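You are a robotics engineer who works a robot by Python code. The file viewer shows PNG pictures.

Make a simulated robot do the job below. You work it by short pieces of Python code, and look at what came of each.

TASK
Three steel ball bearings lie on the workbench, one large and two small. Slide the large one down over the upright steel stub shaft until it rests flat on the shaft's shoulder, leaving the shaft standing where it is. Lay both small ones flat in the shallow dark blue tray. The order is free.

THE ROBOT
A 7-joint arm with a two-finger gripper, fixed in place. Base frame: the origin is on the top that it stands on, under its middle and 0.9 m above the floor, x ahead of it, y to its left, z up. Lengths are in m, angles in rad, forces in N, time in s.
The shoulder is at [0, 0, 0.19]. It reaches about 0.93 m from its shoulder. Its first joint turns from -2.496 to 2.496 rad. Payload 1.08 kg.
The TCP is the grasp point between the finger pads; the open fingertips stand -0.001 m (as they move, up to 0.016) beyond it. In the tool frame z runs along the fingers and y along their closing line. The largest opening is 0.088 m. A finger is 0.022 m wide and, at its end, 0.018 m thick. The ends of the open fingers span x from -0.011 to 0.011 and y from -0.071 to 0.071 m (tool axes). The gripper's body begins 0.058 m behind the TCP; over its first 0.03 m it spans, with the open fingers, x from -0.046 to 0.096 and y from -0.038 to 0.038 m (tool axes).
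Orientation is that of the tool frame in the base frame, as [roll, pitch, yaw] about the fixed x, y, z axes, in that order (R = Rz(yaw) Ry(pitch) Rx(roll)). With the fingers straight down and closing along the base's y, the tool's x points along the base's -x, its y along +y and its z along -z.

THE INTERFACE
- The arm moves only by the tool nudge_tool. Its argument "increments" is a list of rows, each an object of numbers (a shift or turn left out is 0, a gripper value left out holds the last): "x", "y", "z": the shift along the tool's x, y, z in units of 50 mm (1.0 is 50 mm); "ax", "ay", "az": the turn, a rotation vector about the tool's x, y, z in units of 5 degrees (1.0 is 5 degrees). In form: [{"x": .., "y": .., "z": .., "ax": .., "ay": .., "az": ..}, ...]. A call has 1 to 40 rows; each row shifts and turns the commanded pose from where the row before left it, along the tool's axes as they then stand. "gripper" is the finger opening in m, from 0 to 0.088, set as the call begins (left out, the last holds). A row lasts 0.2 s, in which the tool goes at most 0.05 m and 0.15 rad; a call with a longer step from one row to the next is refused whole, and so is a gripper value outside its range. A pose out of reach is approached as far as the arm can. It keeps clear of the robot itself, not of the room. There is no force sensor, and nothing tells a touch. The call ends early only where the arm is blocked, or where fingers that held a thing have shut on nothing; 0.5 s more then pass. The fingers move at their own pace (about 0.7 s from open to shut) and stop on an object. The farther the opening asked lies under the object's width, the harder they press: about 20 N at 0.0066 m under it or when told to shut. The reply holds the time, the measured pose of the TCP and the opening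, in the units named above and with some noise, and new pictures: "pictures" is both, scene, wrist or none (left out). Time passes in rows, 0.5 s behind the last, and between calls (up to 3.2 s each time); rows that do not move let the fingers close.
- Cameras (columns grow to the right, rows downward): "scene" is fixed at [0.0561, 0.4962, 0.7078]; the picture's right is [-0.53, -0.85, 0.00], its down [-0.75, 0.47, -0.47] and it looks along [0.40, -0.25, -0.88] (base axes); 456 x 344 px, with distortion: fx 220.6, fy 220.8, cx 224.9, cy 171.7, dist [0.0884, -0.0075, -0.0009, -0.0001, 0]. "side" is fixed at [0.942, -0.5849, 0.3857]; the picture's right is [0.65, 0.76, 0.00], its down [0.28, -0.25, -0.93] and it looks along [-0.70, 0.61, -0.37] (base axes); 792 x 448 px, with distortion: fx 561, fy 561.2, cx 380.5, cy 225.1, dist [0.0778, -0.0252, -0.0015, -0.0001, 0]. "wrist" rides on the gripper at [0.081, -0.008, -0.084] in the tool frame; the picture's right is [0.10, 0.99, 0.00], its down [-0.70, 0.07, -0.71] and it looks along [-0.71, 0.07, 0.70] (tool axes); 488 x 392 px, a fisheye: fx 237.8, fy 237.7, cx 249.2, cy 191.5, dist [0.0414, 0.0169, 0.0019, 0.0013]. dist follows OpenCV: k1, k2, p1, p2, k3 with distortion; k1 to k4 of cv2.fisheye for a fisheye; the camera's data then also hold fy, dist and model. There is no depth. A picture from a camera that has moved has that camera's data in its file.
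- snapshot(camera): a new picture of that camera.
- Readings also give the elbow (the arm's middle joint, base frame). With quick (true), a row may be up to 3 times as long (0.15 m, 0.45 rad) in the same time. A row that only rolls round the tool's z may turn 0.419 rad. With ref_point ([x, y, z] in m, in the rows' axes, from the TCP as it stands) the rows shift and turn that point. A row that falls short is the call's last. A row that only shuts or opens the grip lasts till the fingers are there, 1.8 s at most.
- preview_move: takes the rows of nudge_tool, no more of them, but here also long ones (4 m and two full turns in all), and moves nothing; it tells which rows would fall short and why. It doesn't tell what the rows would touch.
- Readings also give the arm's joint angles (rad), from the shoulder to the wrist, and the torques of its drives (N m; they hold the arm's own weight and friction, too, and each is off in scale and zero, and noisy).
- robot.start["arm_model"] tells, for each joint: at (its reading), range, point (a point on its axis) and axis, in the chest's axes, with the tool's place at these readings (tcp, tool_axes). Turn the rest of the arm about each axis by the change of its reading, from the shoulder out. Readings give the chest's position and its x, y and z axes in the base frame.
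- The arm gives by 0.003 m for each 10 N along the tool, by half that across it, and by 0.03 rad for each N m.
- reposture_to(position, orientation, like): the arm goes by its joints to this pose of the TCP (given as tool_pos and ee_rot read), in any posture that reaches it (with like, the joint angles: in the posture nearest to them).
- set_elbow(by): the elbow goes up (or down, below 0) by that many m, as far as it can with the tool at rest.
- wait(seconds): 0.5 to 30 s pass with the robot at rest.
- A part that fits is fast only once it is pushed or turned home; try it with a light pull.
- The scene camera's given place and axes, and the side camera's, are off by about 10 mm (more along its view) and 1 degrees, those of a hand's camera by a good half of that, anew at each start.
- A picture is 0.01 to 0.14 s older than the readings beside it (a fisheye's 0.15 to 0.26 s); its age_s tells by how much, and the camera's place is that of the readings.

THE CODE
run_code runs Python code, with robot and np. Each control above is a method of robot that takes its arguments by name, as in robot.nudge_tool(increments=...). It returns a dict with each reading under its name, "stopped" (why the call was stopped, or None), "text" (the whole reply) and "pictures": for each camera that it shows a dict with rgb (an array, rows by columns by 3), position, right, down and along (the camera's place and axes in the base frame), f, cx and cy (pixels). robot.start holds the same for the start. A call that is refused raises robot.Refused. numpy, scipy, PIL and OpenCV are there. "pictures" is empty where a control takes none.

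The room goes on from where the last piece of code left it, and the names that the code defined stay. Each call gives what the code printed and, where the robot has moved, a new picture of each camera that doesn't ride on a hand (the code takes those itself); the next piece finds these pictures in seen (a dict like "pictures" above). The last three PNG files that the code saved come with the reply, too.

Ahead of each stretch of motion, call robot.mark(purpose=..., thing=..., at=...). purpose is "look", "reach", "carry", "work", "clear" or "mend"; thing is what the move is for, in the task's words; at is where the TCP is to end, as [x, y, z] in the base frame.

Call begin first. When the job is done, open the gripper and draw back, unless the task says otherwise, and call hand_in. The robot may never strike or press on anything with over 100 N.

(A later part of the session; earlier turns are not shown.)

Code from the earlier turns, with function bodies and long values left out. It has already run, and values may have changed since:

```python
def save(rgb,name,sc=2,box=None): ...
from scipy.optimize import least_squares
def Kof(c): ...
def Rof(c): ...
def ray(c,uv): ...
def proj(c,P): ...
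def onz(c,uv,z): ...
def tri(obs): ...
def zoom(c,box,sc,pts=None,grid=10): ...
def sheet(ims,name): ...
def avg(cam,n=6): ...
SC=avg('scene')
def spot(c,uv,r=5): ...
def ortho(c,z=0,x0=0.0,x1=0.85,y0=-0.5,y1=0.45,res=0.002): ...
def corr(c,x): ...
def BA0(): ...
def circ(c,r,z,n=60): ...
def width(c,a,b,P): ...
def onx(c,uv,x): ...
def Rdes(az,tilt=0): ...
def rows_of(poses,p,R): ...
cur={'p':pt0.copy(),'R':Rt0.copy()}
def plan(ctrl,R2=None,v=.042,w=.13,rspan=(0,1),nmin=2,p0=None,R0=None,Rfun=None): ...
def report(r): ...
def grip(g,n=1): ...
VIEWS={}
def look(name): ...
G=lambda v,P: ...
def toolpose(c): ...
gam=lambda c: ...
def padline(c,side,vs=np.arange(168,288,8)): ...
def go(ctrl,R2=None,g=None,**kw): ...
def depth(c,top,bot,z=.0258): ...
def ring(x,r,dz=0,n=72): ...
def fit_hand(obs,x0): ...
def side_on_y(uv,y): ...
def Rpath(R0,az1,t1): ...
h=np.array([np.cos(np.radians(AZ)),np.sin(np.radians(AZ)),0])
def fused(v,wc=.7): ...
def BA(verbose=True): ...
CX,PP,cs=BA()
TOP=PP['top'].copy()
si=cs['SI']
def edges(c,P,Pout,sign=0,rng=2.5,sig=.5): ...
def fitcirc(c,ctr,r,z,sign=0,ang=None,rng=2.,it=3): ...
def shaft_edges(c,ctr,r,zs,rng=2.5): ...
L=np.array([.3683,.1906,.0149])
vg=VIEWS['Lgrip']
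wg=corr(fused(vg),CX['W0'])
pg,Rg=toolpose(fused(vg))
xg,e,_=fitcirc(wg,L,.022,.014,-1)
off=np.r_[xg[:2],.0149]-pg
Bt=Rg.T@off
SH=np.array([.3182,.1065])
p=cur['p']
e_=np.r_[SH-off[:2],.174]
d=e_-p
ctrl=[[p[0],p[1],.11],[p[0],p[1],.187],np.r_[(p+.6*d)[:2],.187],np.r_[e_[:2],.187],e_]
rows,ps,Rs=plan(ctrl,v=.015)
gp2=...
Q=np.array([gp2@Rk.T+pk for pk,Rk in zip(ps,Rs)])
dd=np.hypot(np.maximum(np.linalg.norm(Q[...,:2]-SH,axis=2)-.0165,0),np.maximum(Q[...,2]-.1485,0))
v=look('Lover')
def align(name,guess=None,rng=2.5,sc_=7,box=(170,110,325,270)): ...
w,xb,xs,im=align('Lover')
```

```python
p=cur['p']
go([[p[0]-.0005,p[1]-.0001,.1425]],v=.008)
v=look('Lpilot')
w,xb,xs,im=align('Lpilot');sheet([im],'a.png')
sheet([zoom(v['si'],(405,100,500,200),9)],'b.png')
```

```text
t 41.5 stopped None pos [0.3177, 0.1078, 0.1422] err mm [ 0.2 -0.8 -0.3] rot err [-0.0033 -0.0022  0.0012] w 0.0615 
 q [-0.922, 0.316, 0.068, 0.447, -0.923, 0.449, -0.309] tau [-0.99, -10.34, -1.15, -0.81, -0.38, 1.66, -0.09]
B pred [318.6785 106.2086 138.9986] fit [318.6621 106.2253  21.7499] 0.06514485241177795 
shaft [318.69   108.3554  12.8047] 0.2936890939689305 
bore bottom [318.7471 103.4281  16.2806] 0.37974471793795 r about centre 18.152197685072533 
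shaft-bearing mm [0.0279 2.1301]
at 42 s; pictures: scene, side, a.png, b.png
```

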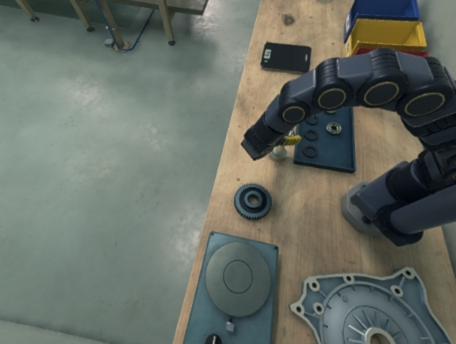

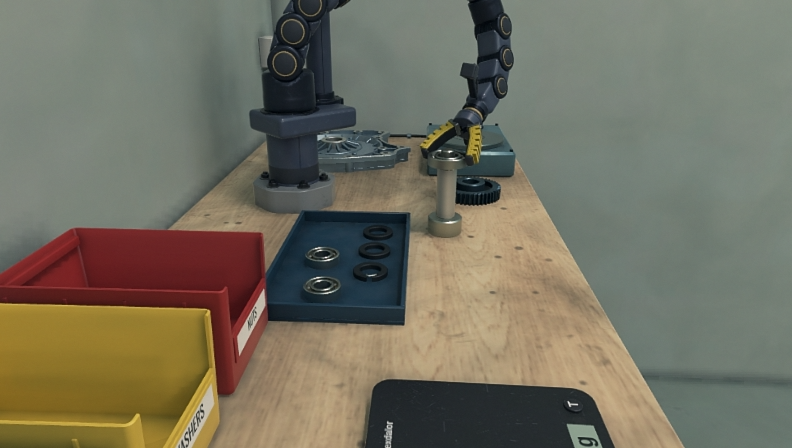

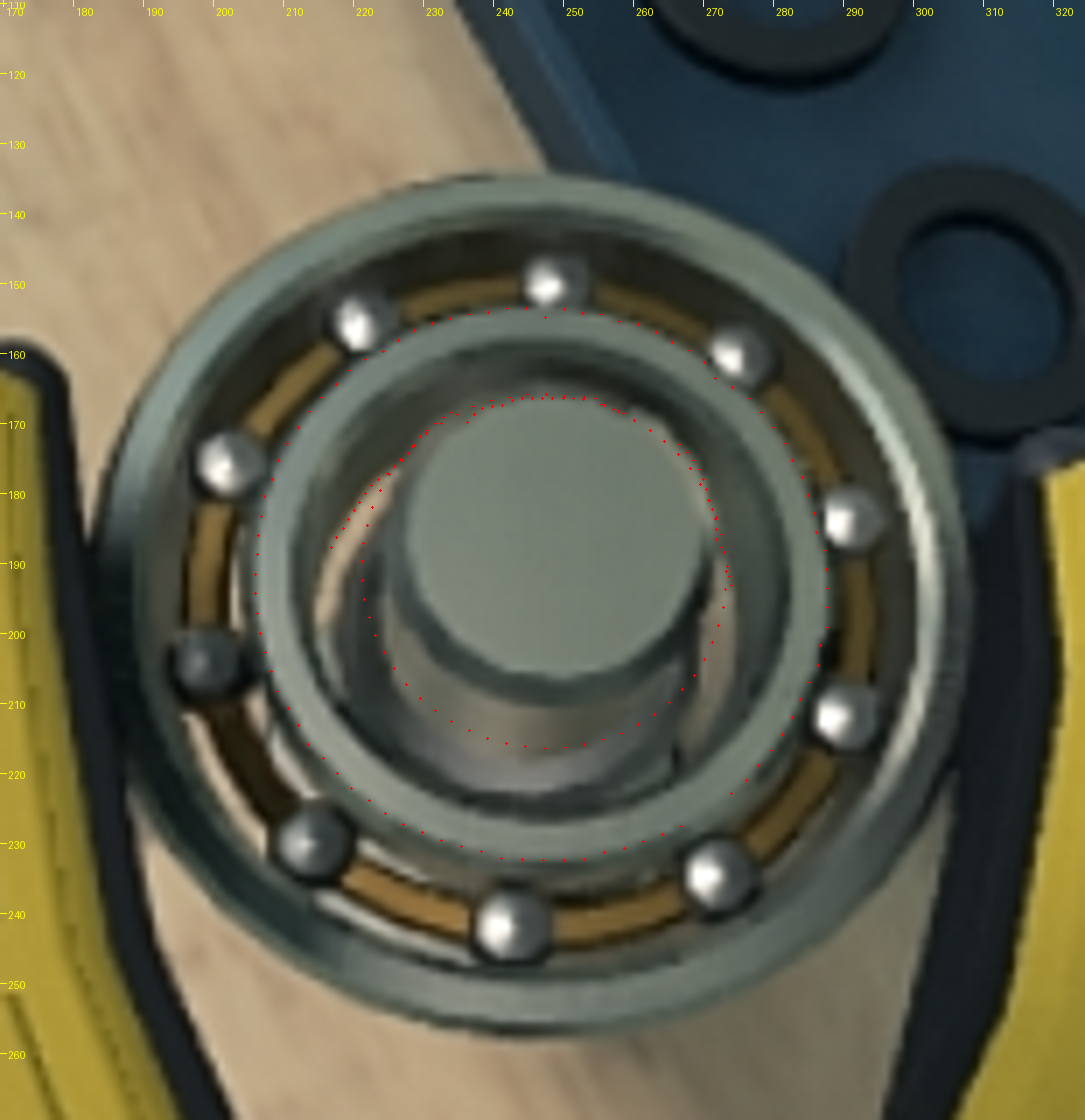

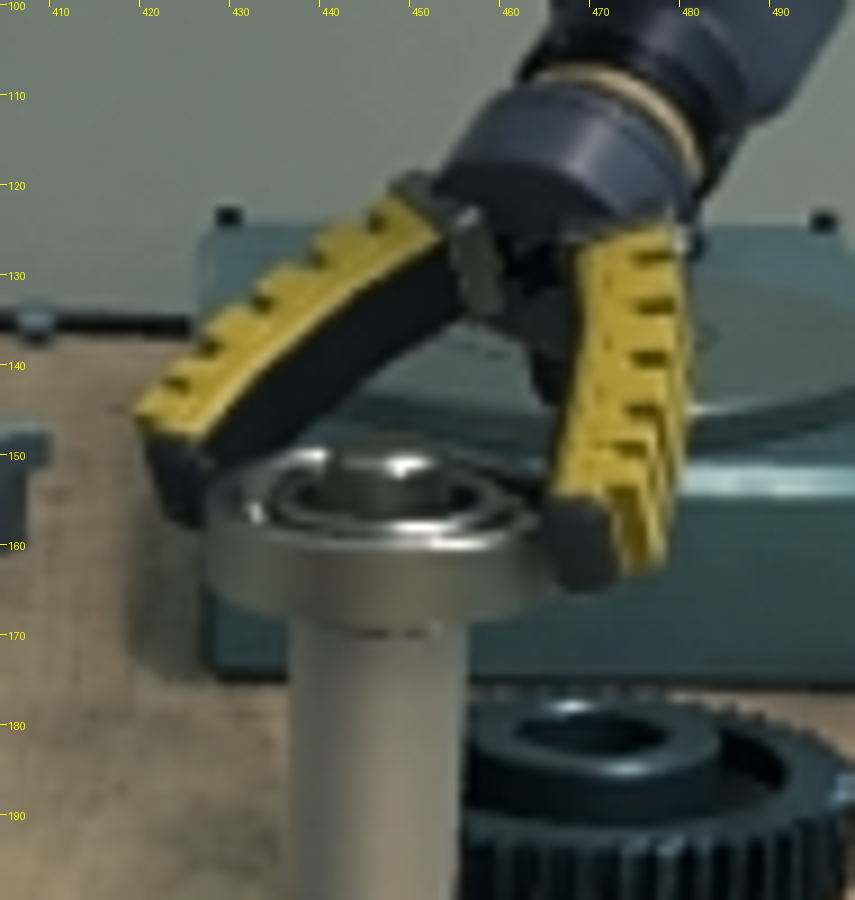

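```python
def align(name,uvc,rng=1.5,sc_=9,box=(195,140,300,245),ang=np.arange(0,200,3.),zt=.1482):
    v=VIEWS[name];cf=fused(v);w=corr(cf,CX['W0']);p,R=toolpose(cf);B=p+R@Bt
    xb,eb,u1=fitcirc(w,B,.0218,B[2]-.0009,-1)
    xs,es,u2=fitcirc(w,onz(w,uvc,zt)[0],.0104,zt,-1,ang,rng=rng)
    print(name,'B',B*1e3,'fit',xb*1e3,eb,'\n shaft',xs*1e3,es,'\n shaft-bearing mm',(xs[:2]-xb[:2])*1e3)
    return w,xb,xs,u2
wA,xbA,xsA,uA=align('Lover',(244.8,200.3));wB,xbB,xsB,uB=align('Lpilot',(248.5,185.5))
for w_,u_,xb_ in((wA,uA,xbA),(wB,uB,xbB)):
    for r_ in(.0102,.0104,.0106):
        Q=onz(w_,u_,.1482)[:,:2];o=least_squares(lambda y:(np.linalg.norm(Q-y,axis=1)-r_)*1e4,xb_[:2],loss='soft_l1',x_scale=1e-3);print(r_,(o.x-xb_[:2])*1e3,o.cost)
con=lambda c:np.clip((np.asarray(c['rgb'])-30)*1.7,0,255)
sheet([zoom(con(wB),(205,150,290,235),10,np.r_[uB,proj(wB,circ(xsB,.0119,.1467)),proj(wB,circ(xsB,.01635,.118)),proj(wB,circ(xbB,.0168,.1253))]),zoom(con(wB),(205,150,290,235),10)],'a.png')
sheet([zoom(con(wA),(205,150,290,235),10,np.r_[uA,proj(wA,circ(xsA,.0119,.1467)),proj(wA,circ(xsA,.01635,.118)),proj(wA,circ(xbA,.0168,.1576))])],'b.png')
```

```text
Lover B [318.9755 105.5129 171.2975] fit [318.9568 105.5203  21.7532] 0.06978050210054364 
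 shaft [318.392  105.3993  10.1231] 0.060419257329464085 
 shaft-bearing mm [-0.5648 -0.121 ]
Lpilot B [318.6785 106.2086 138.9986] fit [318.6621 106.2253  21.7499] 0.06514485241177795 
 shaft [318.8606 106.1186  10.2733] 0.04918893844713286 
 shaft-bearing mm [ 0.1985 -0.1067]
0.0102 [-0.5612 -0.2206] 25.193027486614213
0.0104 [-0.5409 -0.4777] 54.04914134975782
0.0106 [-0.5007 -0.7249] 94.67404037765073
0.0102 [ 0.1825 -0.014 ] 18.916900229663828
0.0104 [ 0.2271 -0.273 ] 24.62722338848653
0.0106 [ 0.2688 -0.5271] 60.34463811014062
at 42 s; pictures: a.png, b.png
```

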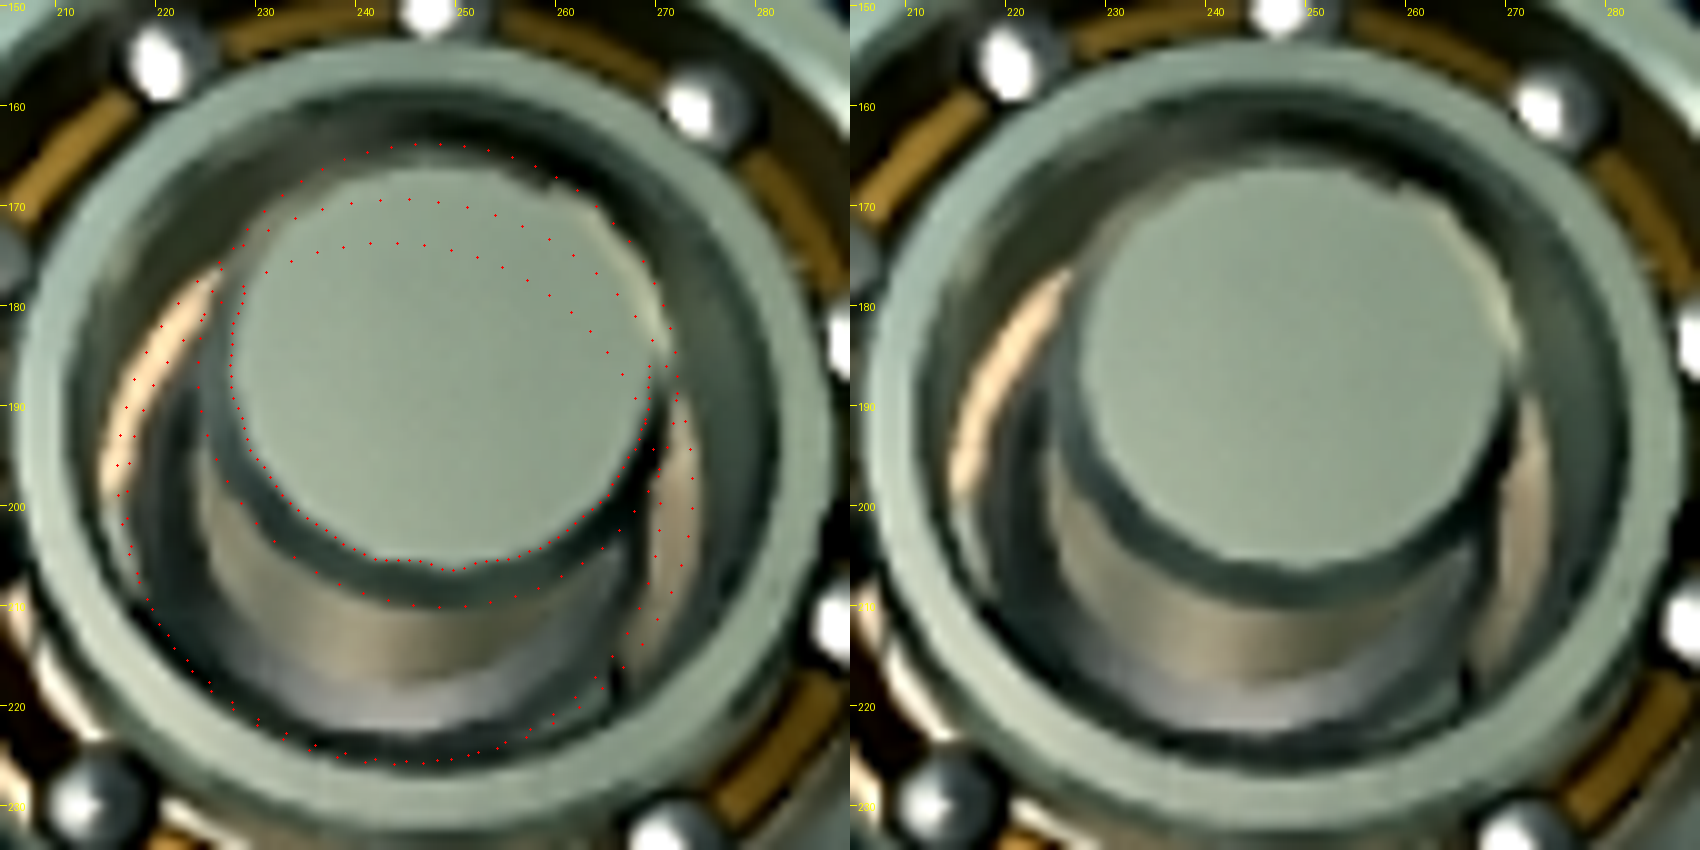

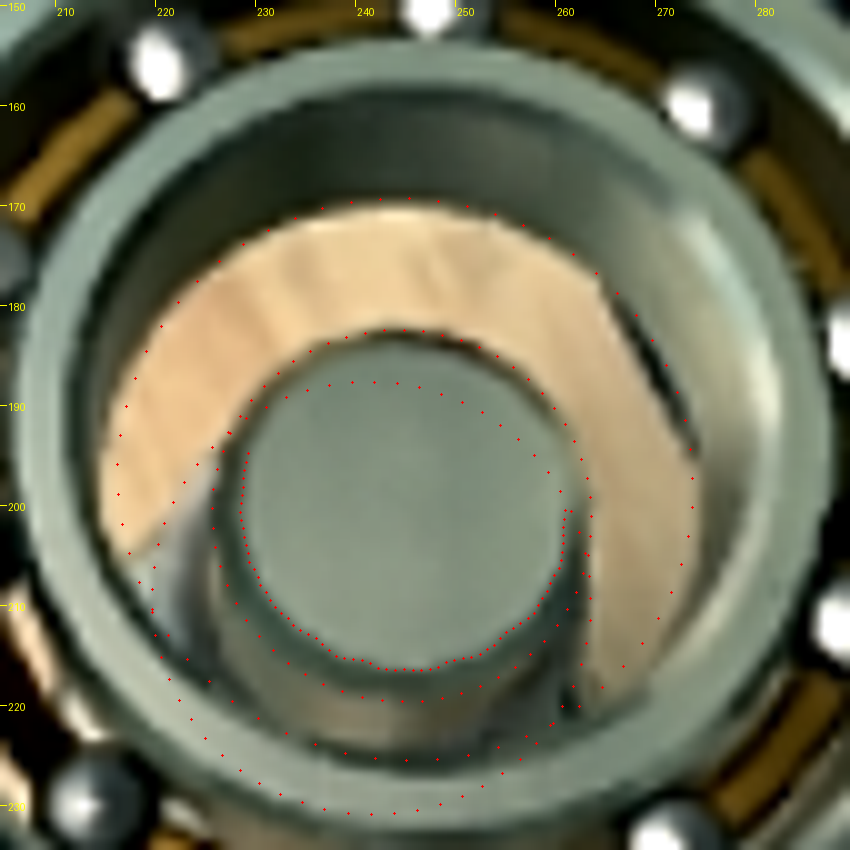

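```python
ang=np.r_[np.arange(-110,25,3.),np.arange(165,192,3.)]
for dz in(.0139,.0149,.016):
    x,e,u=fitcirc(wA,xbA,.0172,.1713-dz,-1,ang);print(dz,(x[:2]-xbA[:2])*1e3,x[2]*1e3,e)
x2,e,u2=fitcirc(wA,xbA,.0185,.1713,1,np.arange(-130,120,3.));print('top chamfer',(x2[:2]-xbA[:2])*1e3,x2[2]*1e3,e)
x3,e,u3=fitcirc(wA,xbA,.0335,.1703,0,np.r_[np.arange(-140,-10,3.),np.arange(70,135,3.)]);print('OD',(x3[:2]-xbA[:2])*1e3,x3[2]*1e3,e)
x4,e,u4=fitcirc(wB,xsB,.01635,.118,1,np.r_[np.arange(-32,8,2.),np.arange(168,200,2.)],rng=1.5);print('step',(x4[:2]-xbB[:2])*1e3,x4[2]*1e3,e)
sheet([zoom(wA,(175,125,315,265),7,np.r_[u,u2,u3])],'a.png')
sheet([zoom(si,(470,205,525,240),16,np.r_[proj(si,circ(L,.0335,.014)),proj(si,circ(L,.0335,.001))]),zoom(si,(430,140,465,180),16,np.r_[proj(si,circ(SH,.0119,.1467,30)),proj(si,circ(SH,.01635,.118,30))])],'b.png')
```

```text
0.0139 [-0.0852  1.1145] 17.461183352345156 0.0704499443958586
0.0149 [-0.0876  0.8721] 17.590060080814208 0.07092361160813618
0.016 [-0.0917  0.6047] 17.73027743774979 0.06875676906895056
top chamfer [0.1005 0.2589] 18.865759462936676 0.05712942624055278
OD [0.1371 0.4625] 34.30173035040727 0.10249937641293796
step [0.2956 0.2632] 16.167015585943574 0.1248935217674132
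at 42 s; pictures: a.png, b.png
```

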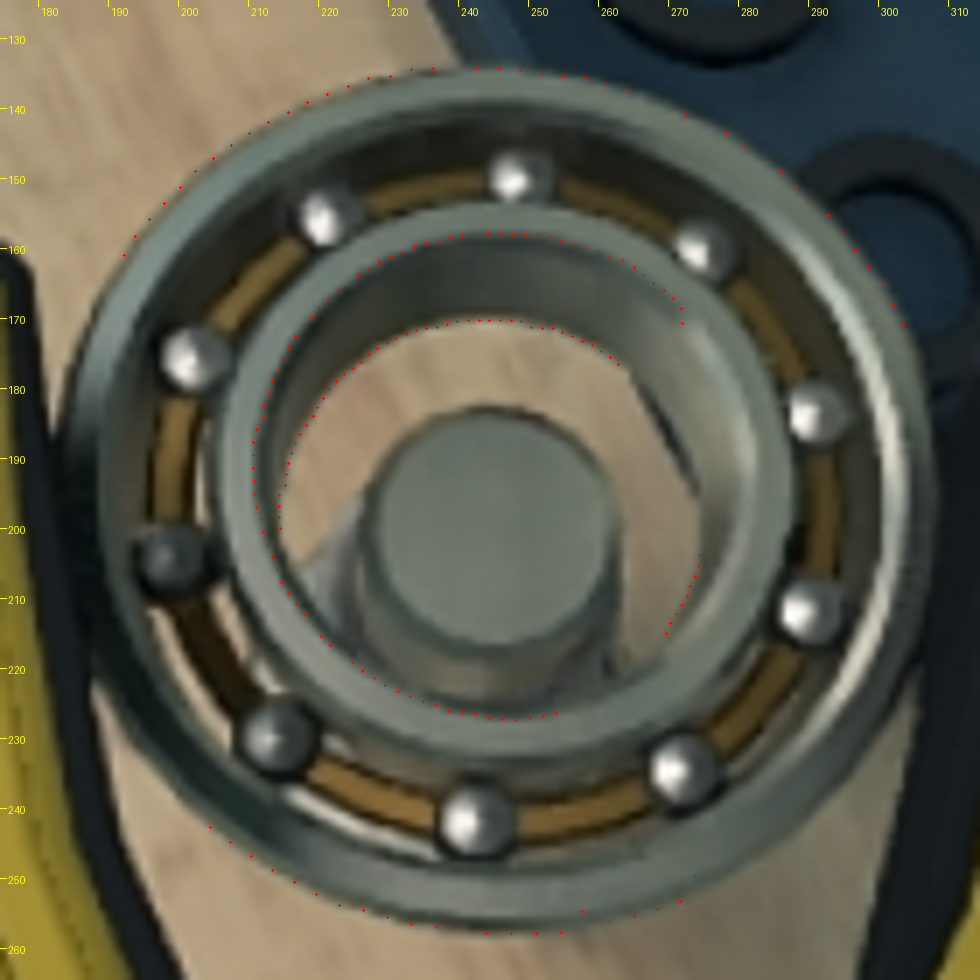

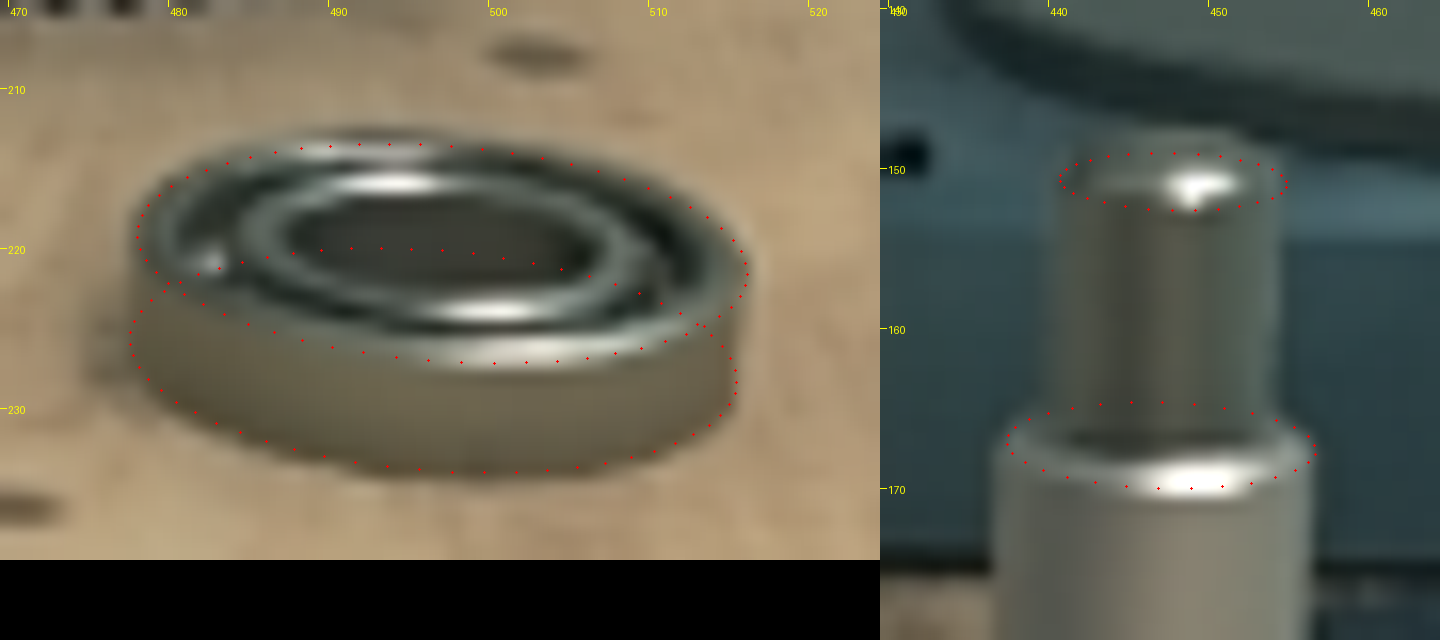

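```python
p=cur['p']+[.00025,-.0005,0]
go([[p[0],p[1],.141],[p[0],p[1],.138],[p[0],p[1],.118]],v=.005)
v=look('Lon')
w=corr(fused(v),CX['W0']);wC,xbC,xsC,uC=align('Lon',proj(w,[.3186,.1060,.1482])[0],rng=2)
sheet([zoom(wC,(170,110,325,270),6,uC)],'a.png')
sheet([zoom(VIEWS[n]['si'],(410,130,490,245),8) for n in('Lpilot','Lon')],'b.png')
```

```text
t 43.3 stopped None pos [0.3176, 0.108, 0.1188] err mm [-0.1 -0.1  0.8] rot err [-0.0036 -0.0013 -0.0005] w 0.0615 
 q [-0.913, 0.342, 0.058, 0.438, -0.92, 0.435, -0.281] tau [-1.82, -10.88, -1.02, -1.32, -0.34, 1.23, -0.13]
Lon B [318.5434 105.8522 115.2282] fit [318.5232 105.6796  21.8633] 0.10445696797294415 
 shaft [318.1643 105.7198  10.3821] 0.07725909677486383 
 shaft-bearing mm [-0.3588  0.0402]
at 43 s; pictures: scene, side, a.png, b.png
```

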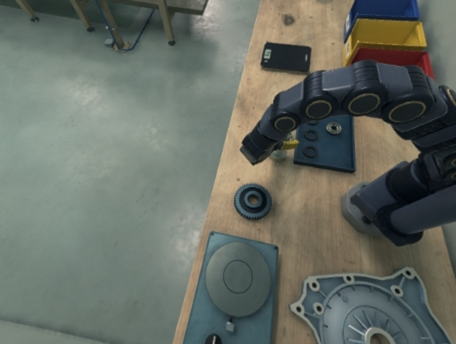

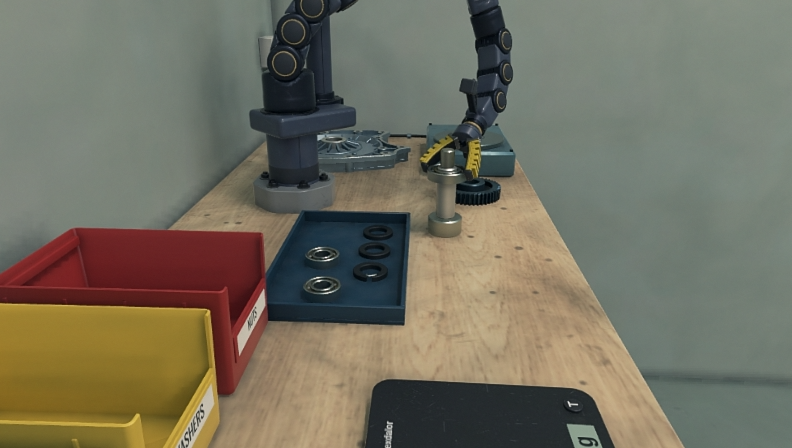

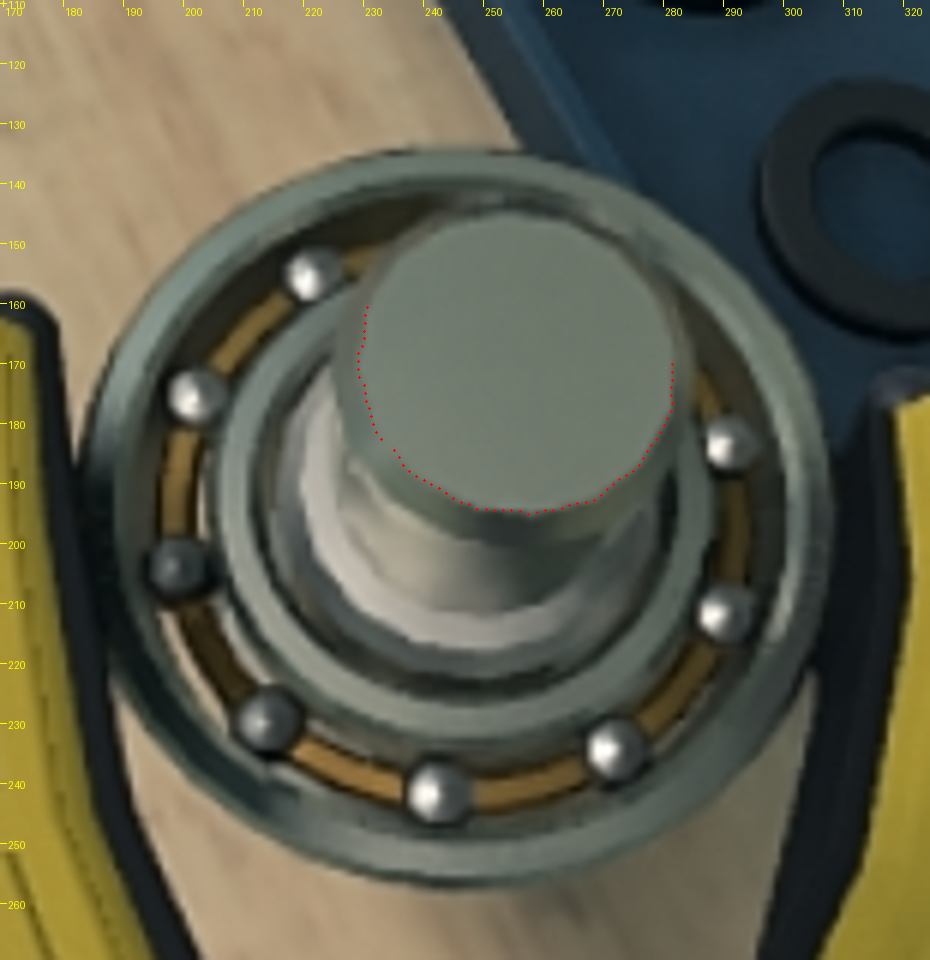

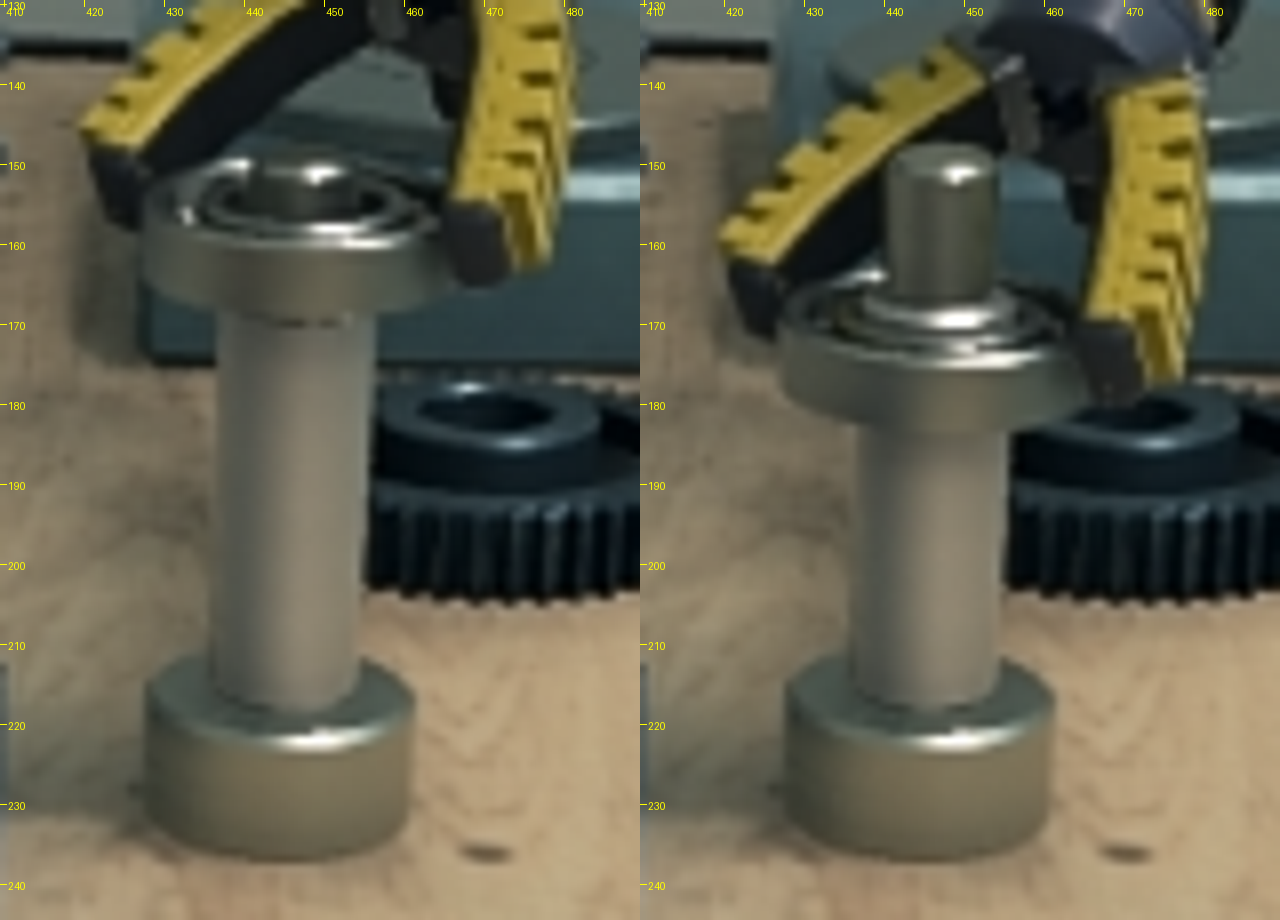

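```python
p=cur['p']+[-.0002,0,0]
go([[p[0],p[1],.0482]],v=.008)
v=look('Lseat')
save(v['w']['rgb'].astype(np.uint8),'a.png',2)
sheet([zoom(VIEWS[n]['si'],(405,110,495,245),8) for n in('Lon','Lseat')],'b.png')
```

```text
t 45.8 stopped None pos [0.32, 0.1081, 0.0478] err mm [ 2.5  0.  -0.4] rot err [-0.0021 -0.0029  0.001 ] w 0.0615 
 q [-0.895, 0.419, 0.031, 0.408, -0.909, 0.405, -0.215] tau [-1.38, -8.98, -0.48, -0.35, -0.2, 0.95, -0.15]
at 46 s; pictures: scene, side, a.png, b.png
```

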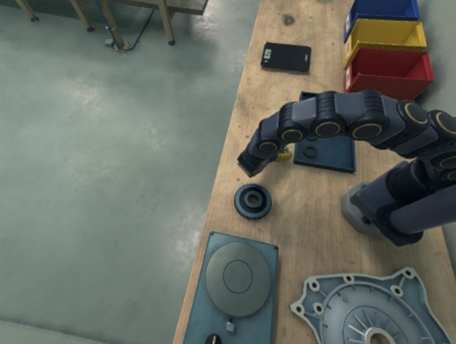

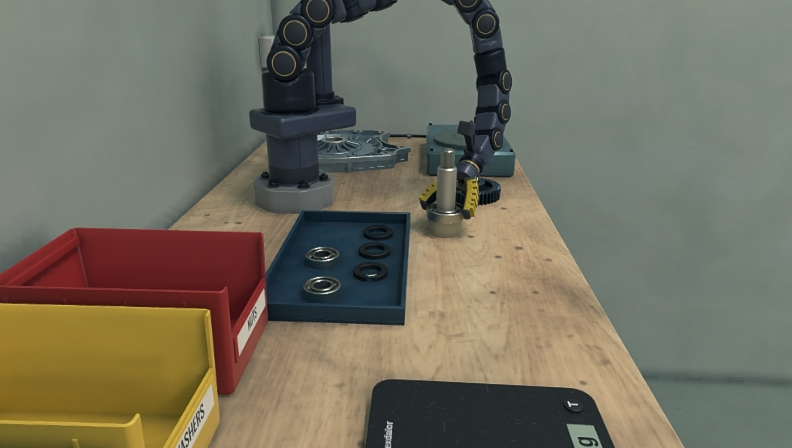

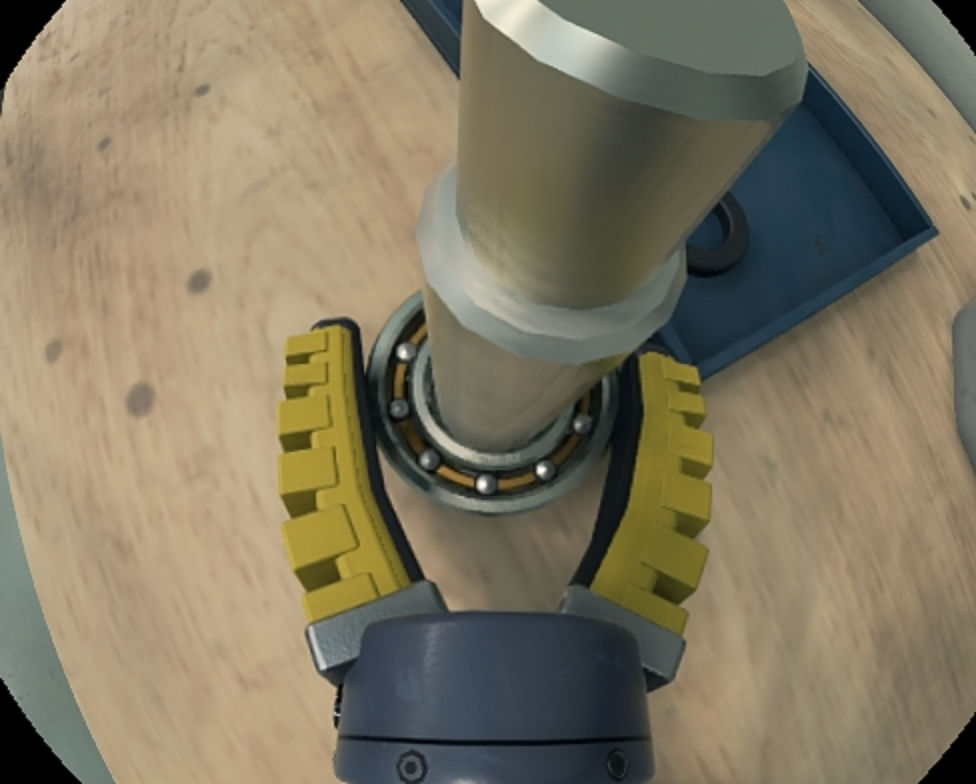

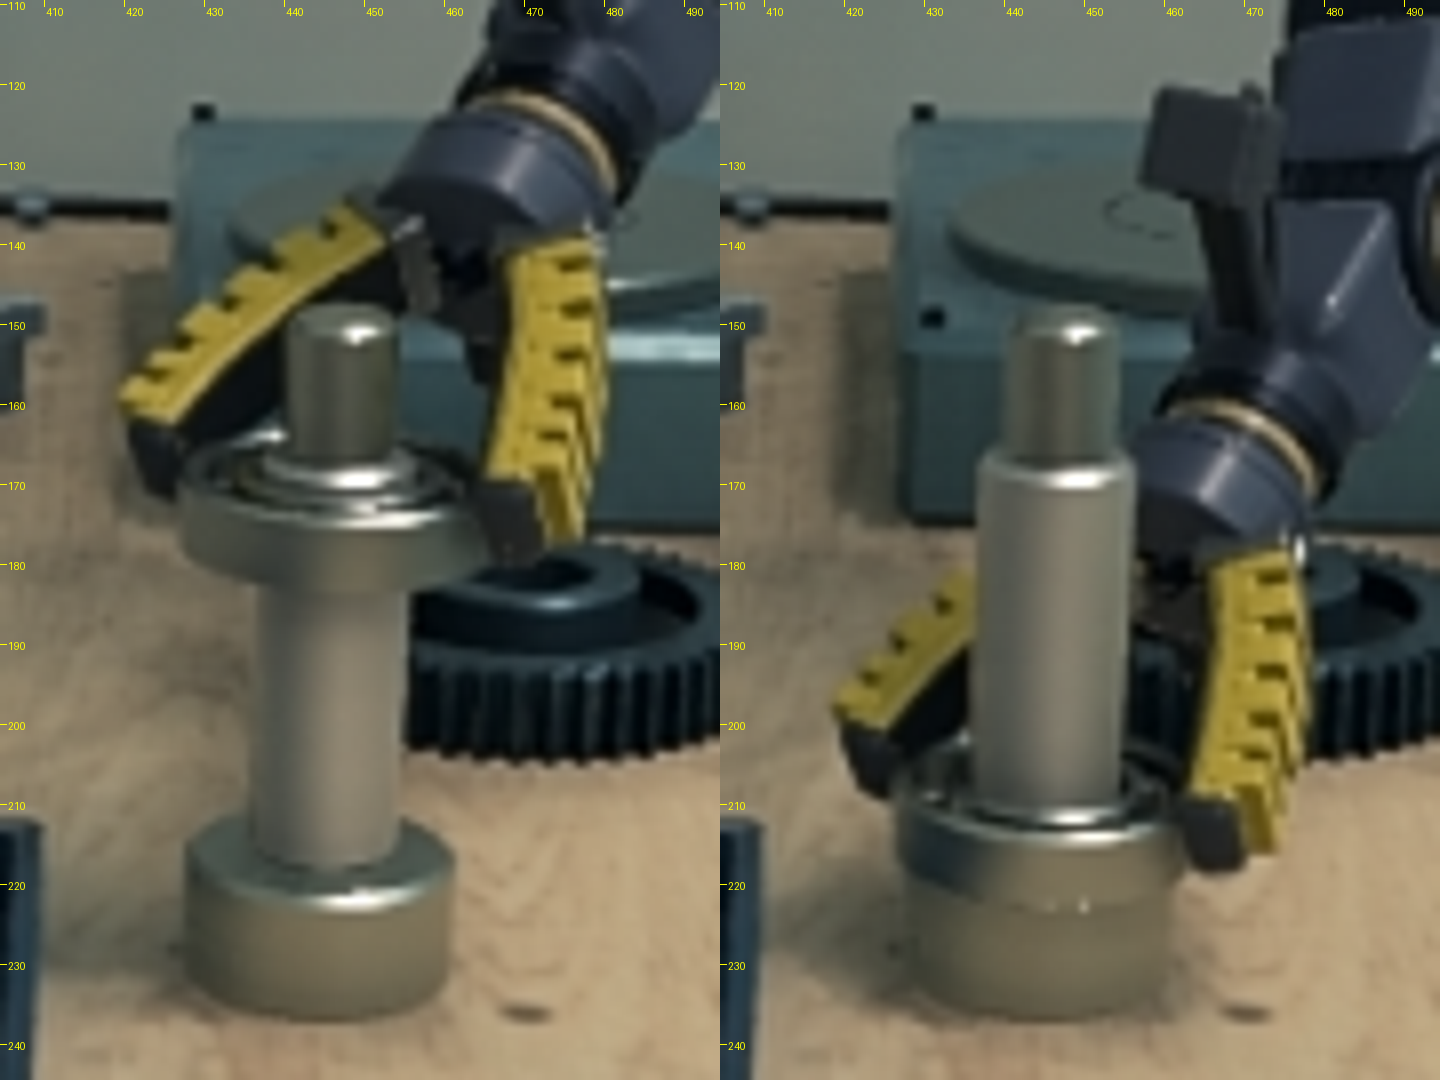

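```python
p=cur['p'];e_=p-.085*h+[0,0,.11]
robot.mark(purpose='clear',thing='large bearing',at=list(e_))
grip(.076)
go([p-.055*h+[0,0,.035],e_],v=.025)
v=look('end')
w=corr(fused(v),CX['W0']);s_=corr(v['si'],CX['SI'])
save(v['w']['rgb'].astype(np.uint8),'a.png',2)
sheet([zoom(si,(415,135,480,245),8),zoom(s_,(415,135,480,245),8),zoom(s_,(415,135,480,245),8,np.r_[proj(s_,circ(SH,.034,.0307)),proj(s_,circ(SH,.034,.0442))])],'b.png')
sheet([zoom(SC,(215,30,445,230),3),zoom(v['sc'],(215,30,445,230),3),zoom(gam(s_),(285,215,415,315),4)],'c.png')
```

```text
t 46.4 stopped None pos [0.3201, 0.1082, 0.0478] err mm [ 2.6  0.1 -0.4] rot err [-0.002  -0.0034  0.0018] w 0.0769 
 q [-0.895, 0.419, 0.031, 0.408, -0.909, 0.405, -0.215] tau [-1.2, -8.35, 0.18, -0.34, -0.06, 0.41, -0.14]
t 48.4 stopped None pos [0.296, 0.1908, 0.1591] err mm [0.5 0.6 0.9] rot err [-0.0024 -0.002   0.0012] w 0.0769 
 q [-1.077, 0.339, 0.047, 0.368, -0.731, 0.517, -0.433] tau [-1.24, -8.59, -0.34, -0.83, -0.35, 0.46, -0.09]
at 48 s; pictures: scene, side, a.png, b.png, c.png
```

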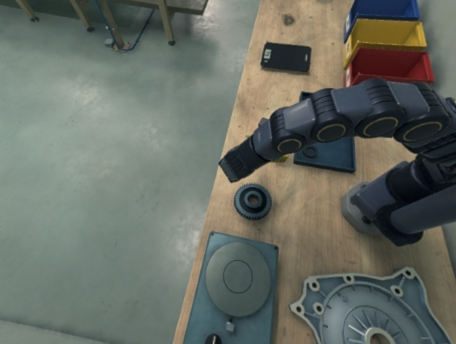

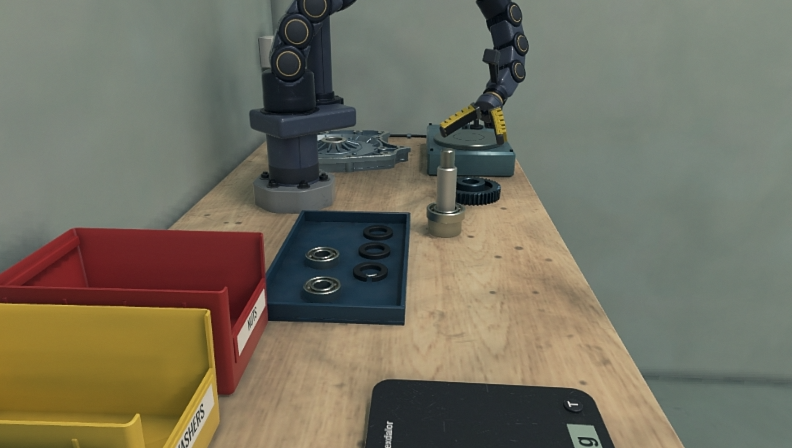

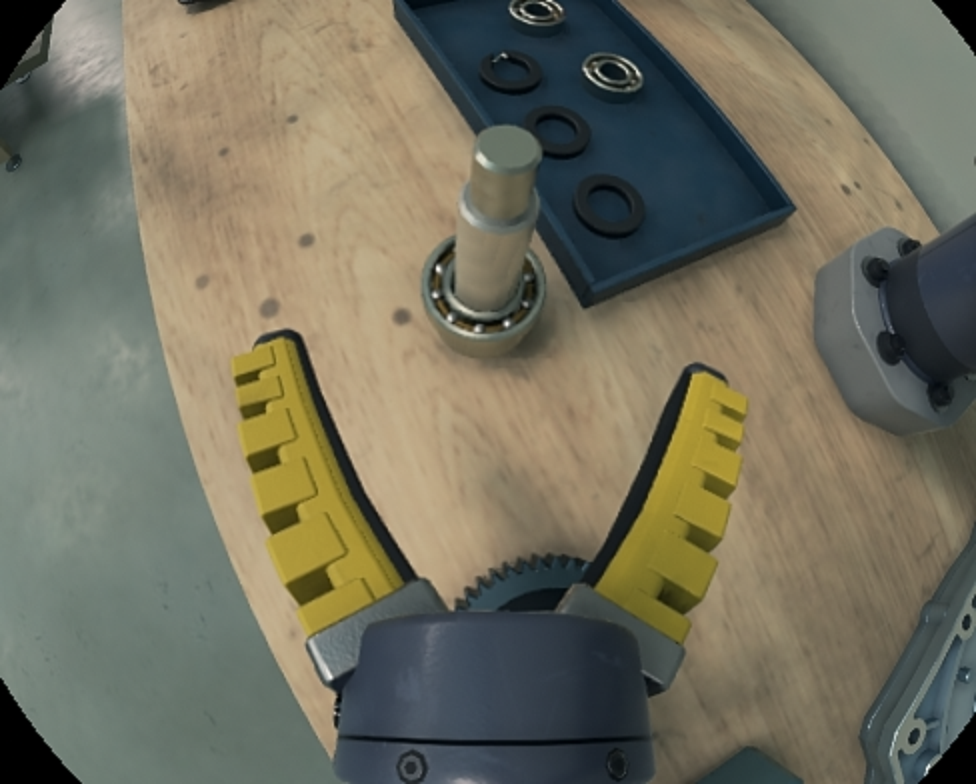

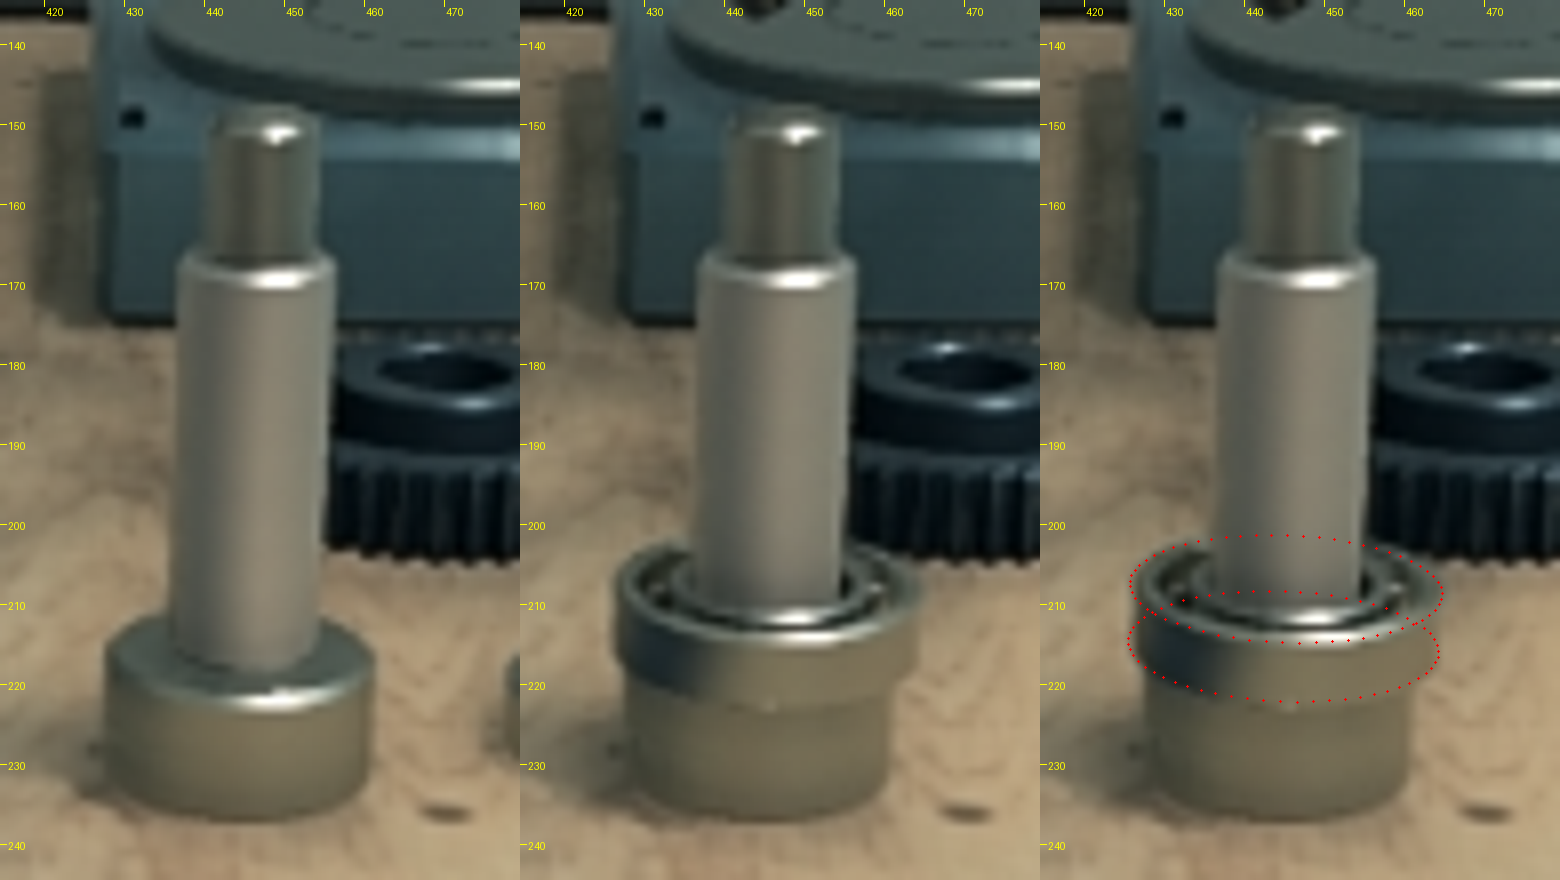

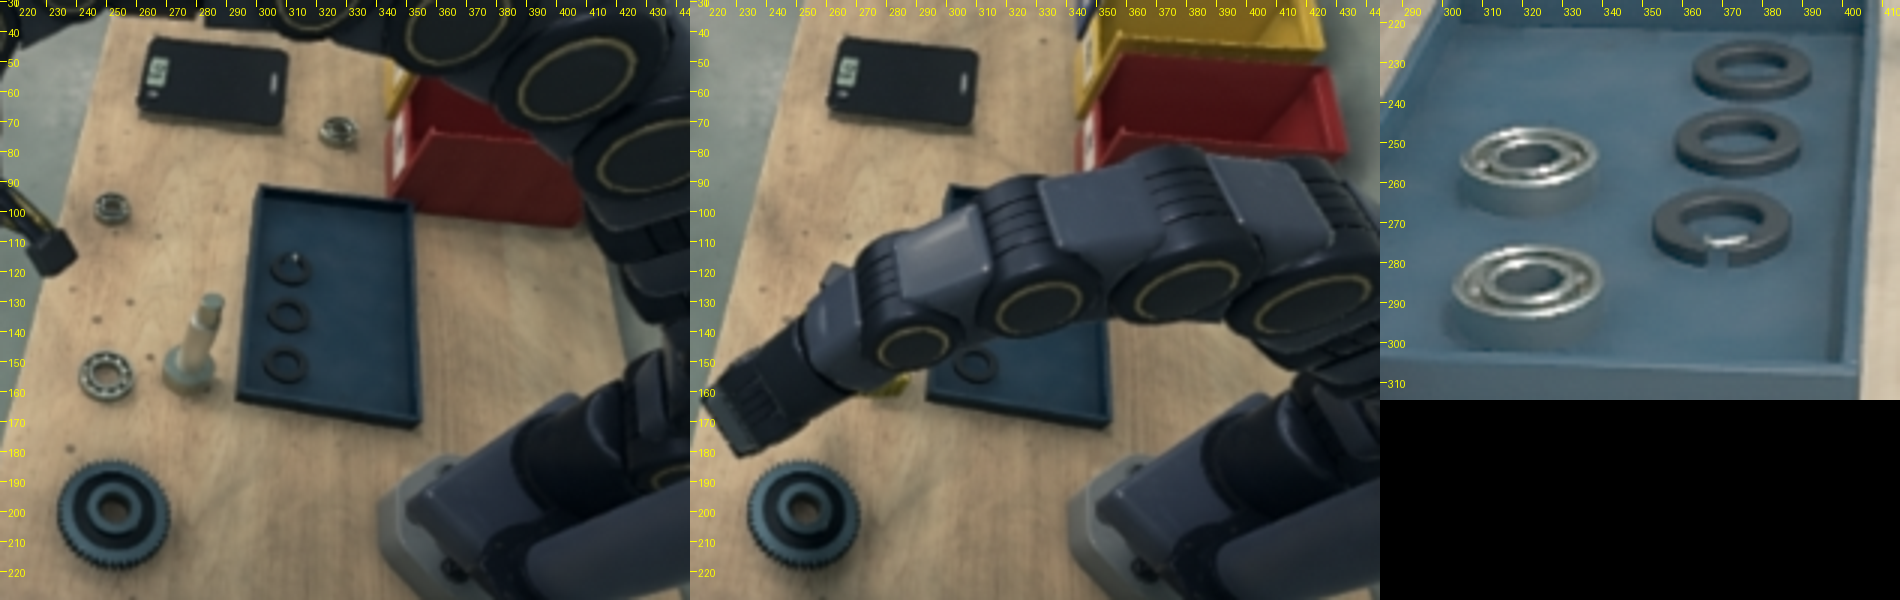

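Request:
hand_in()

```text
Handed in.
```

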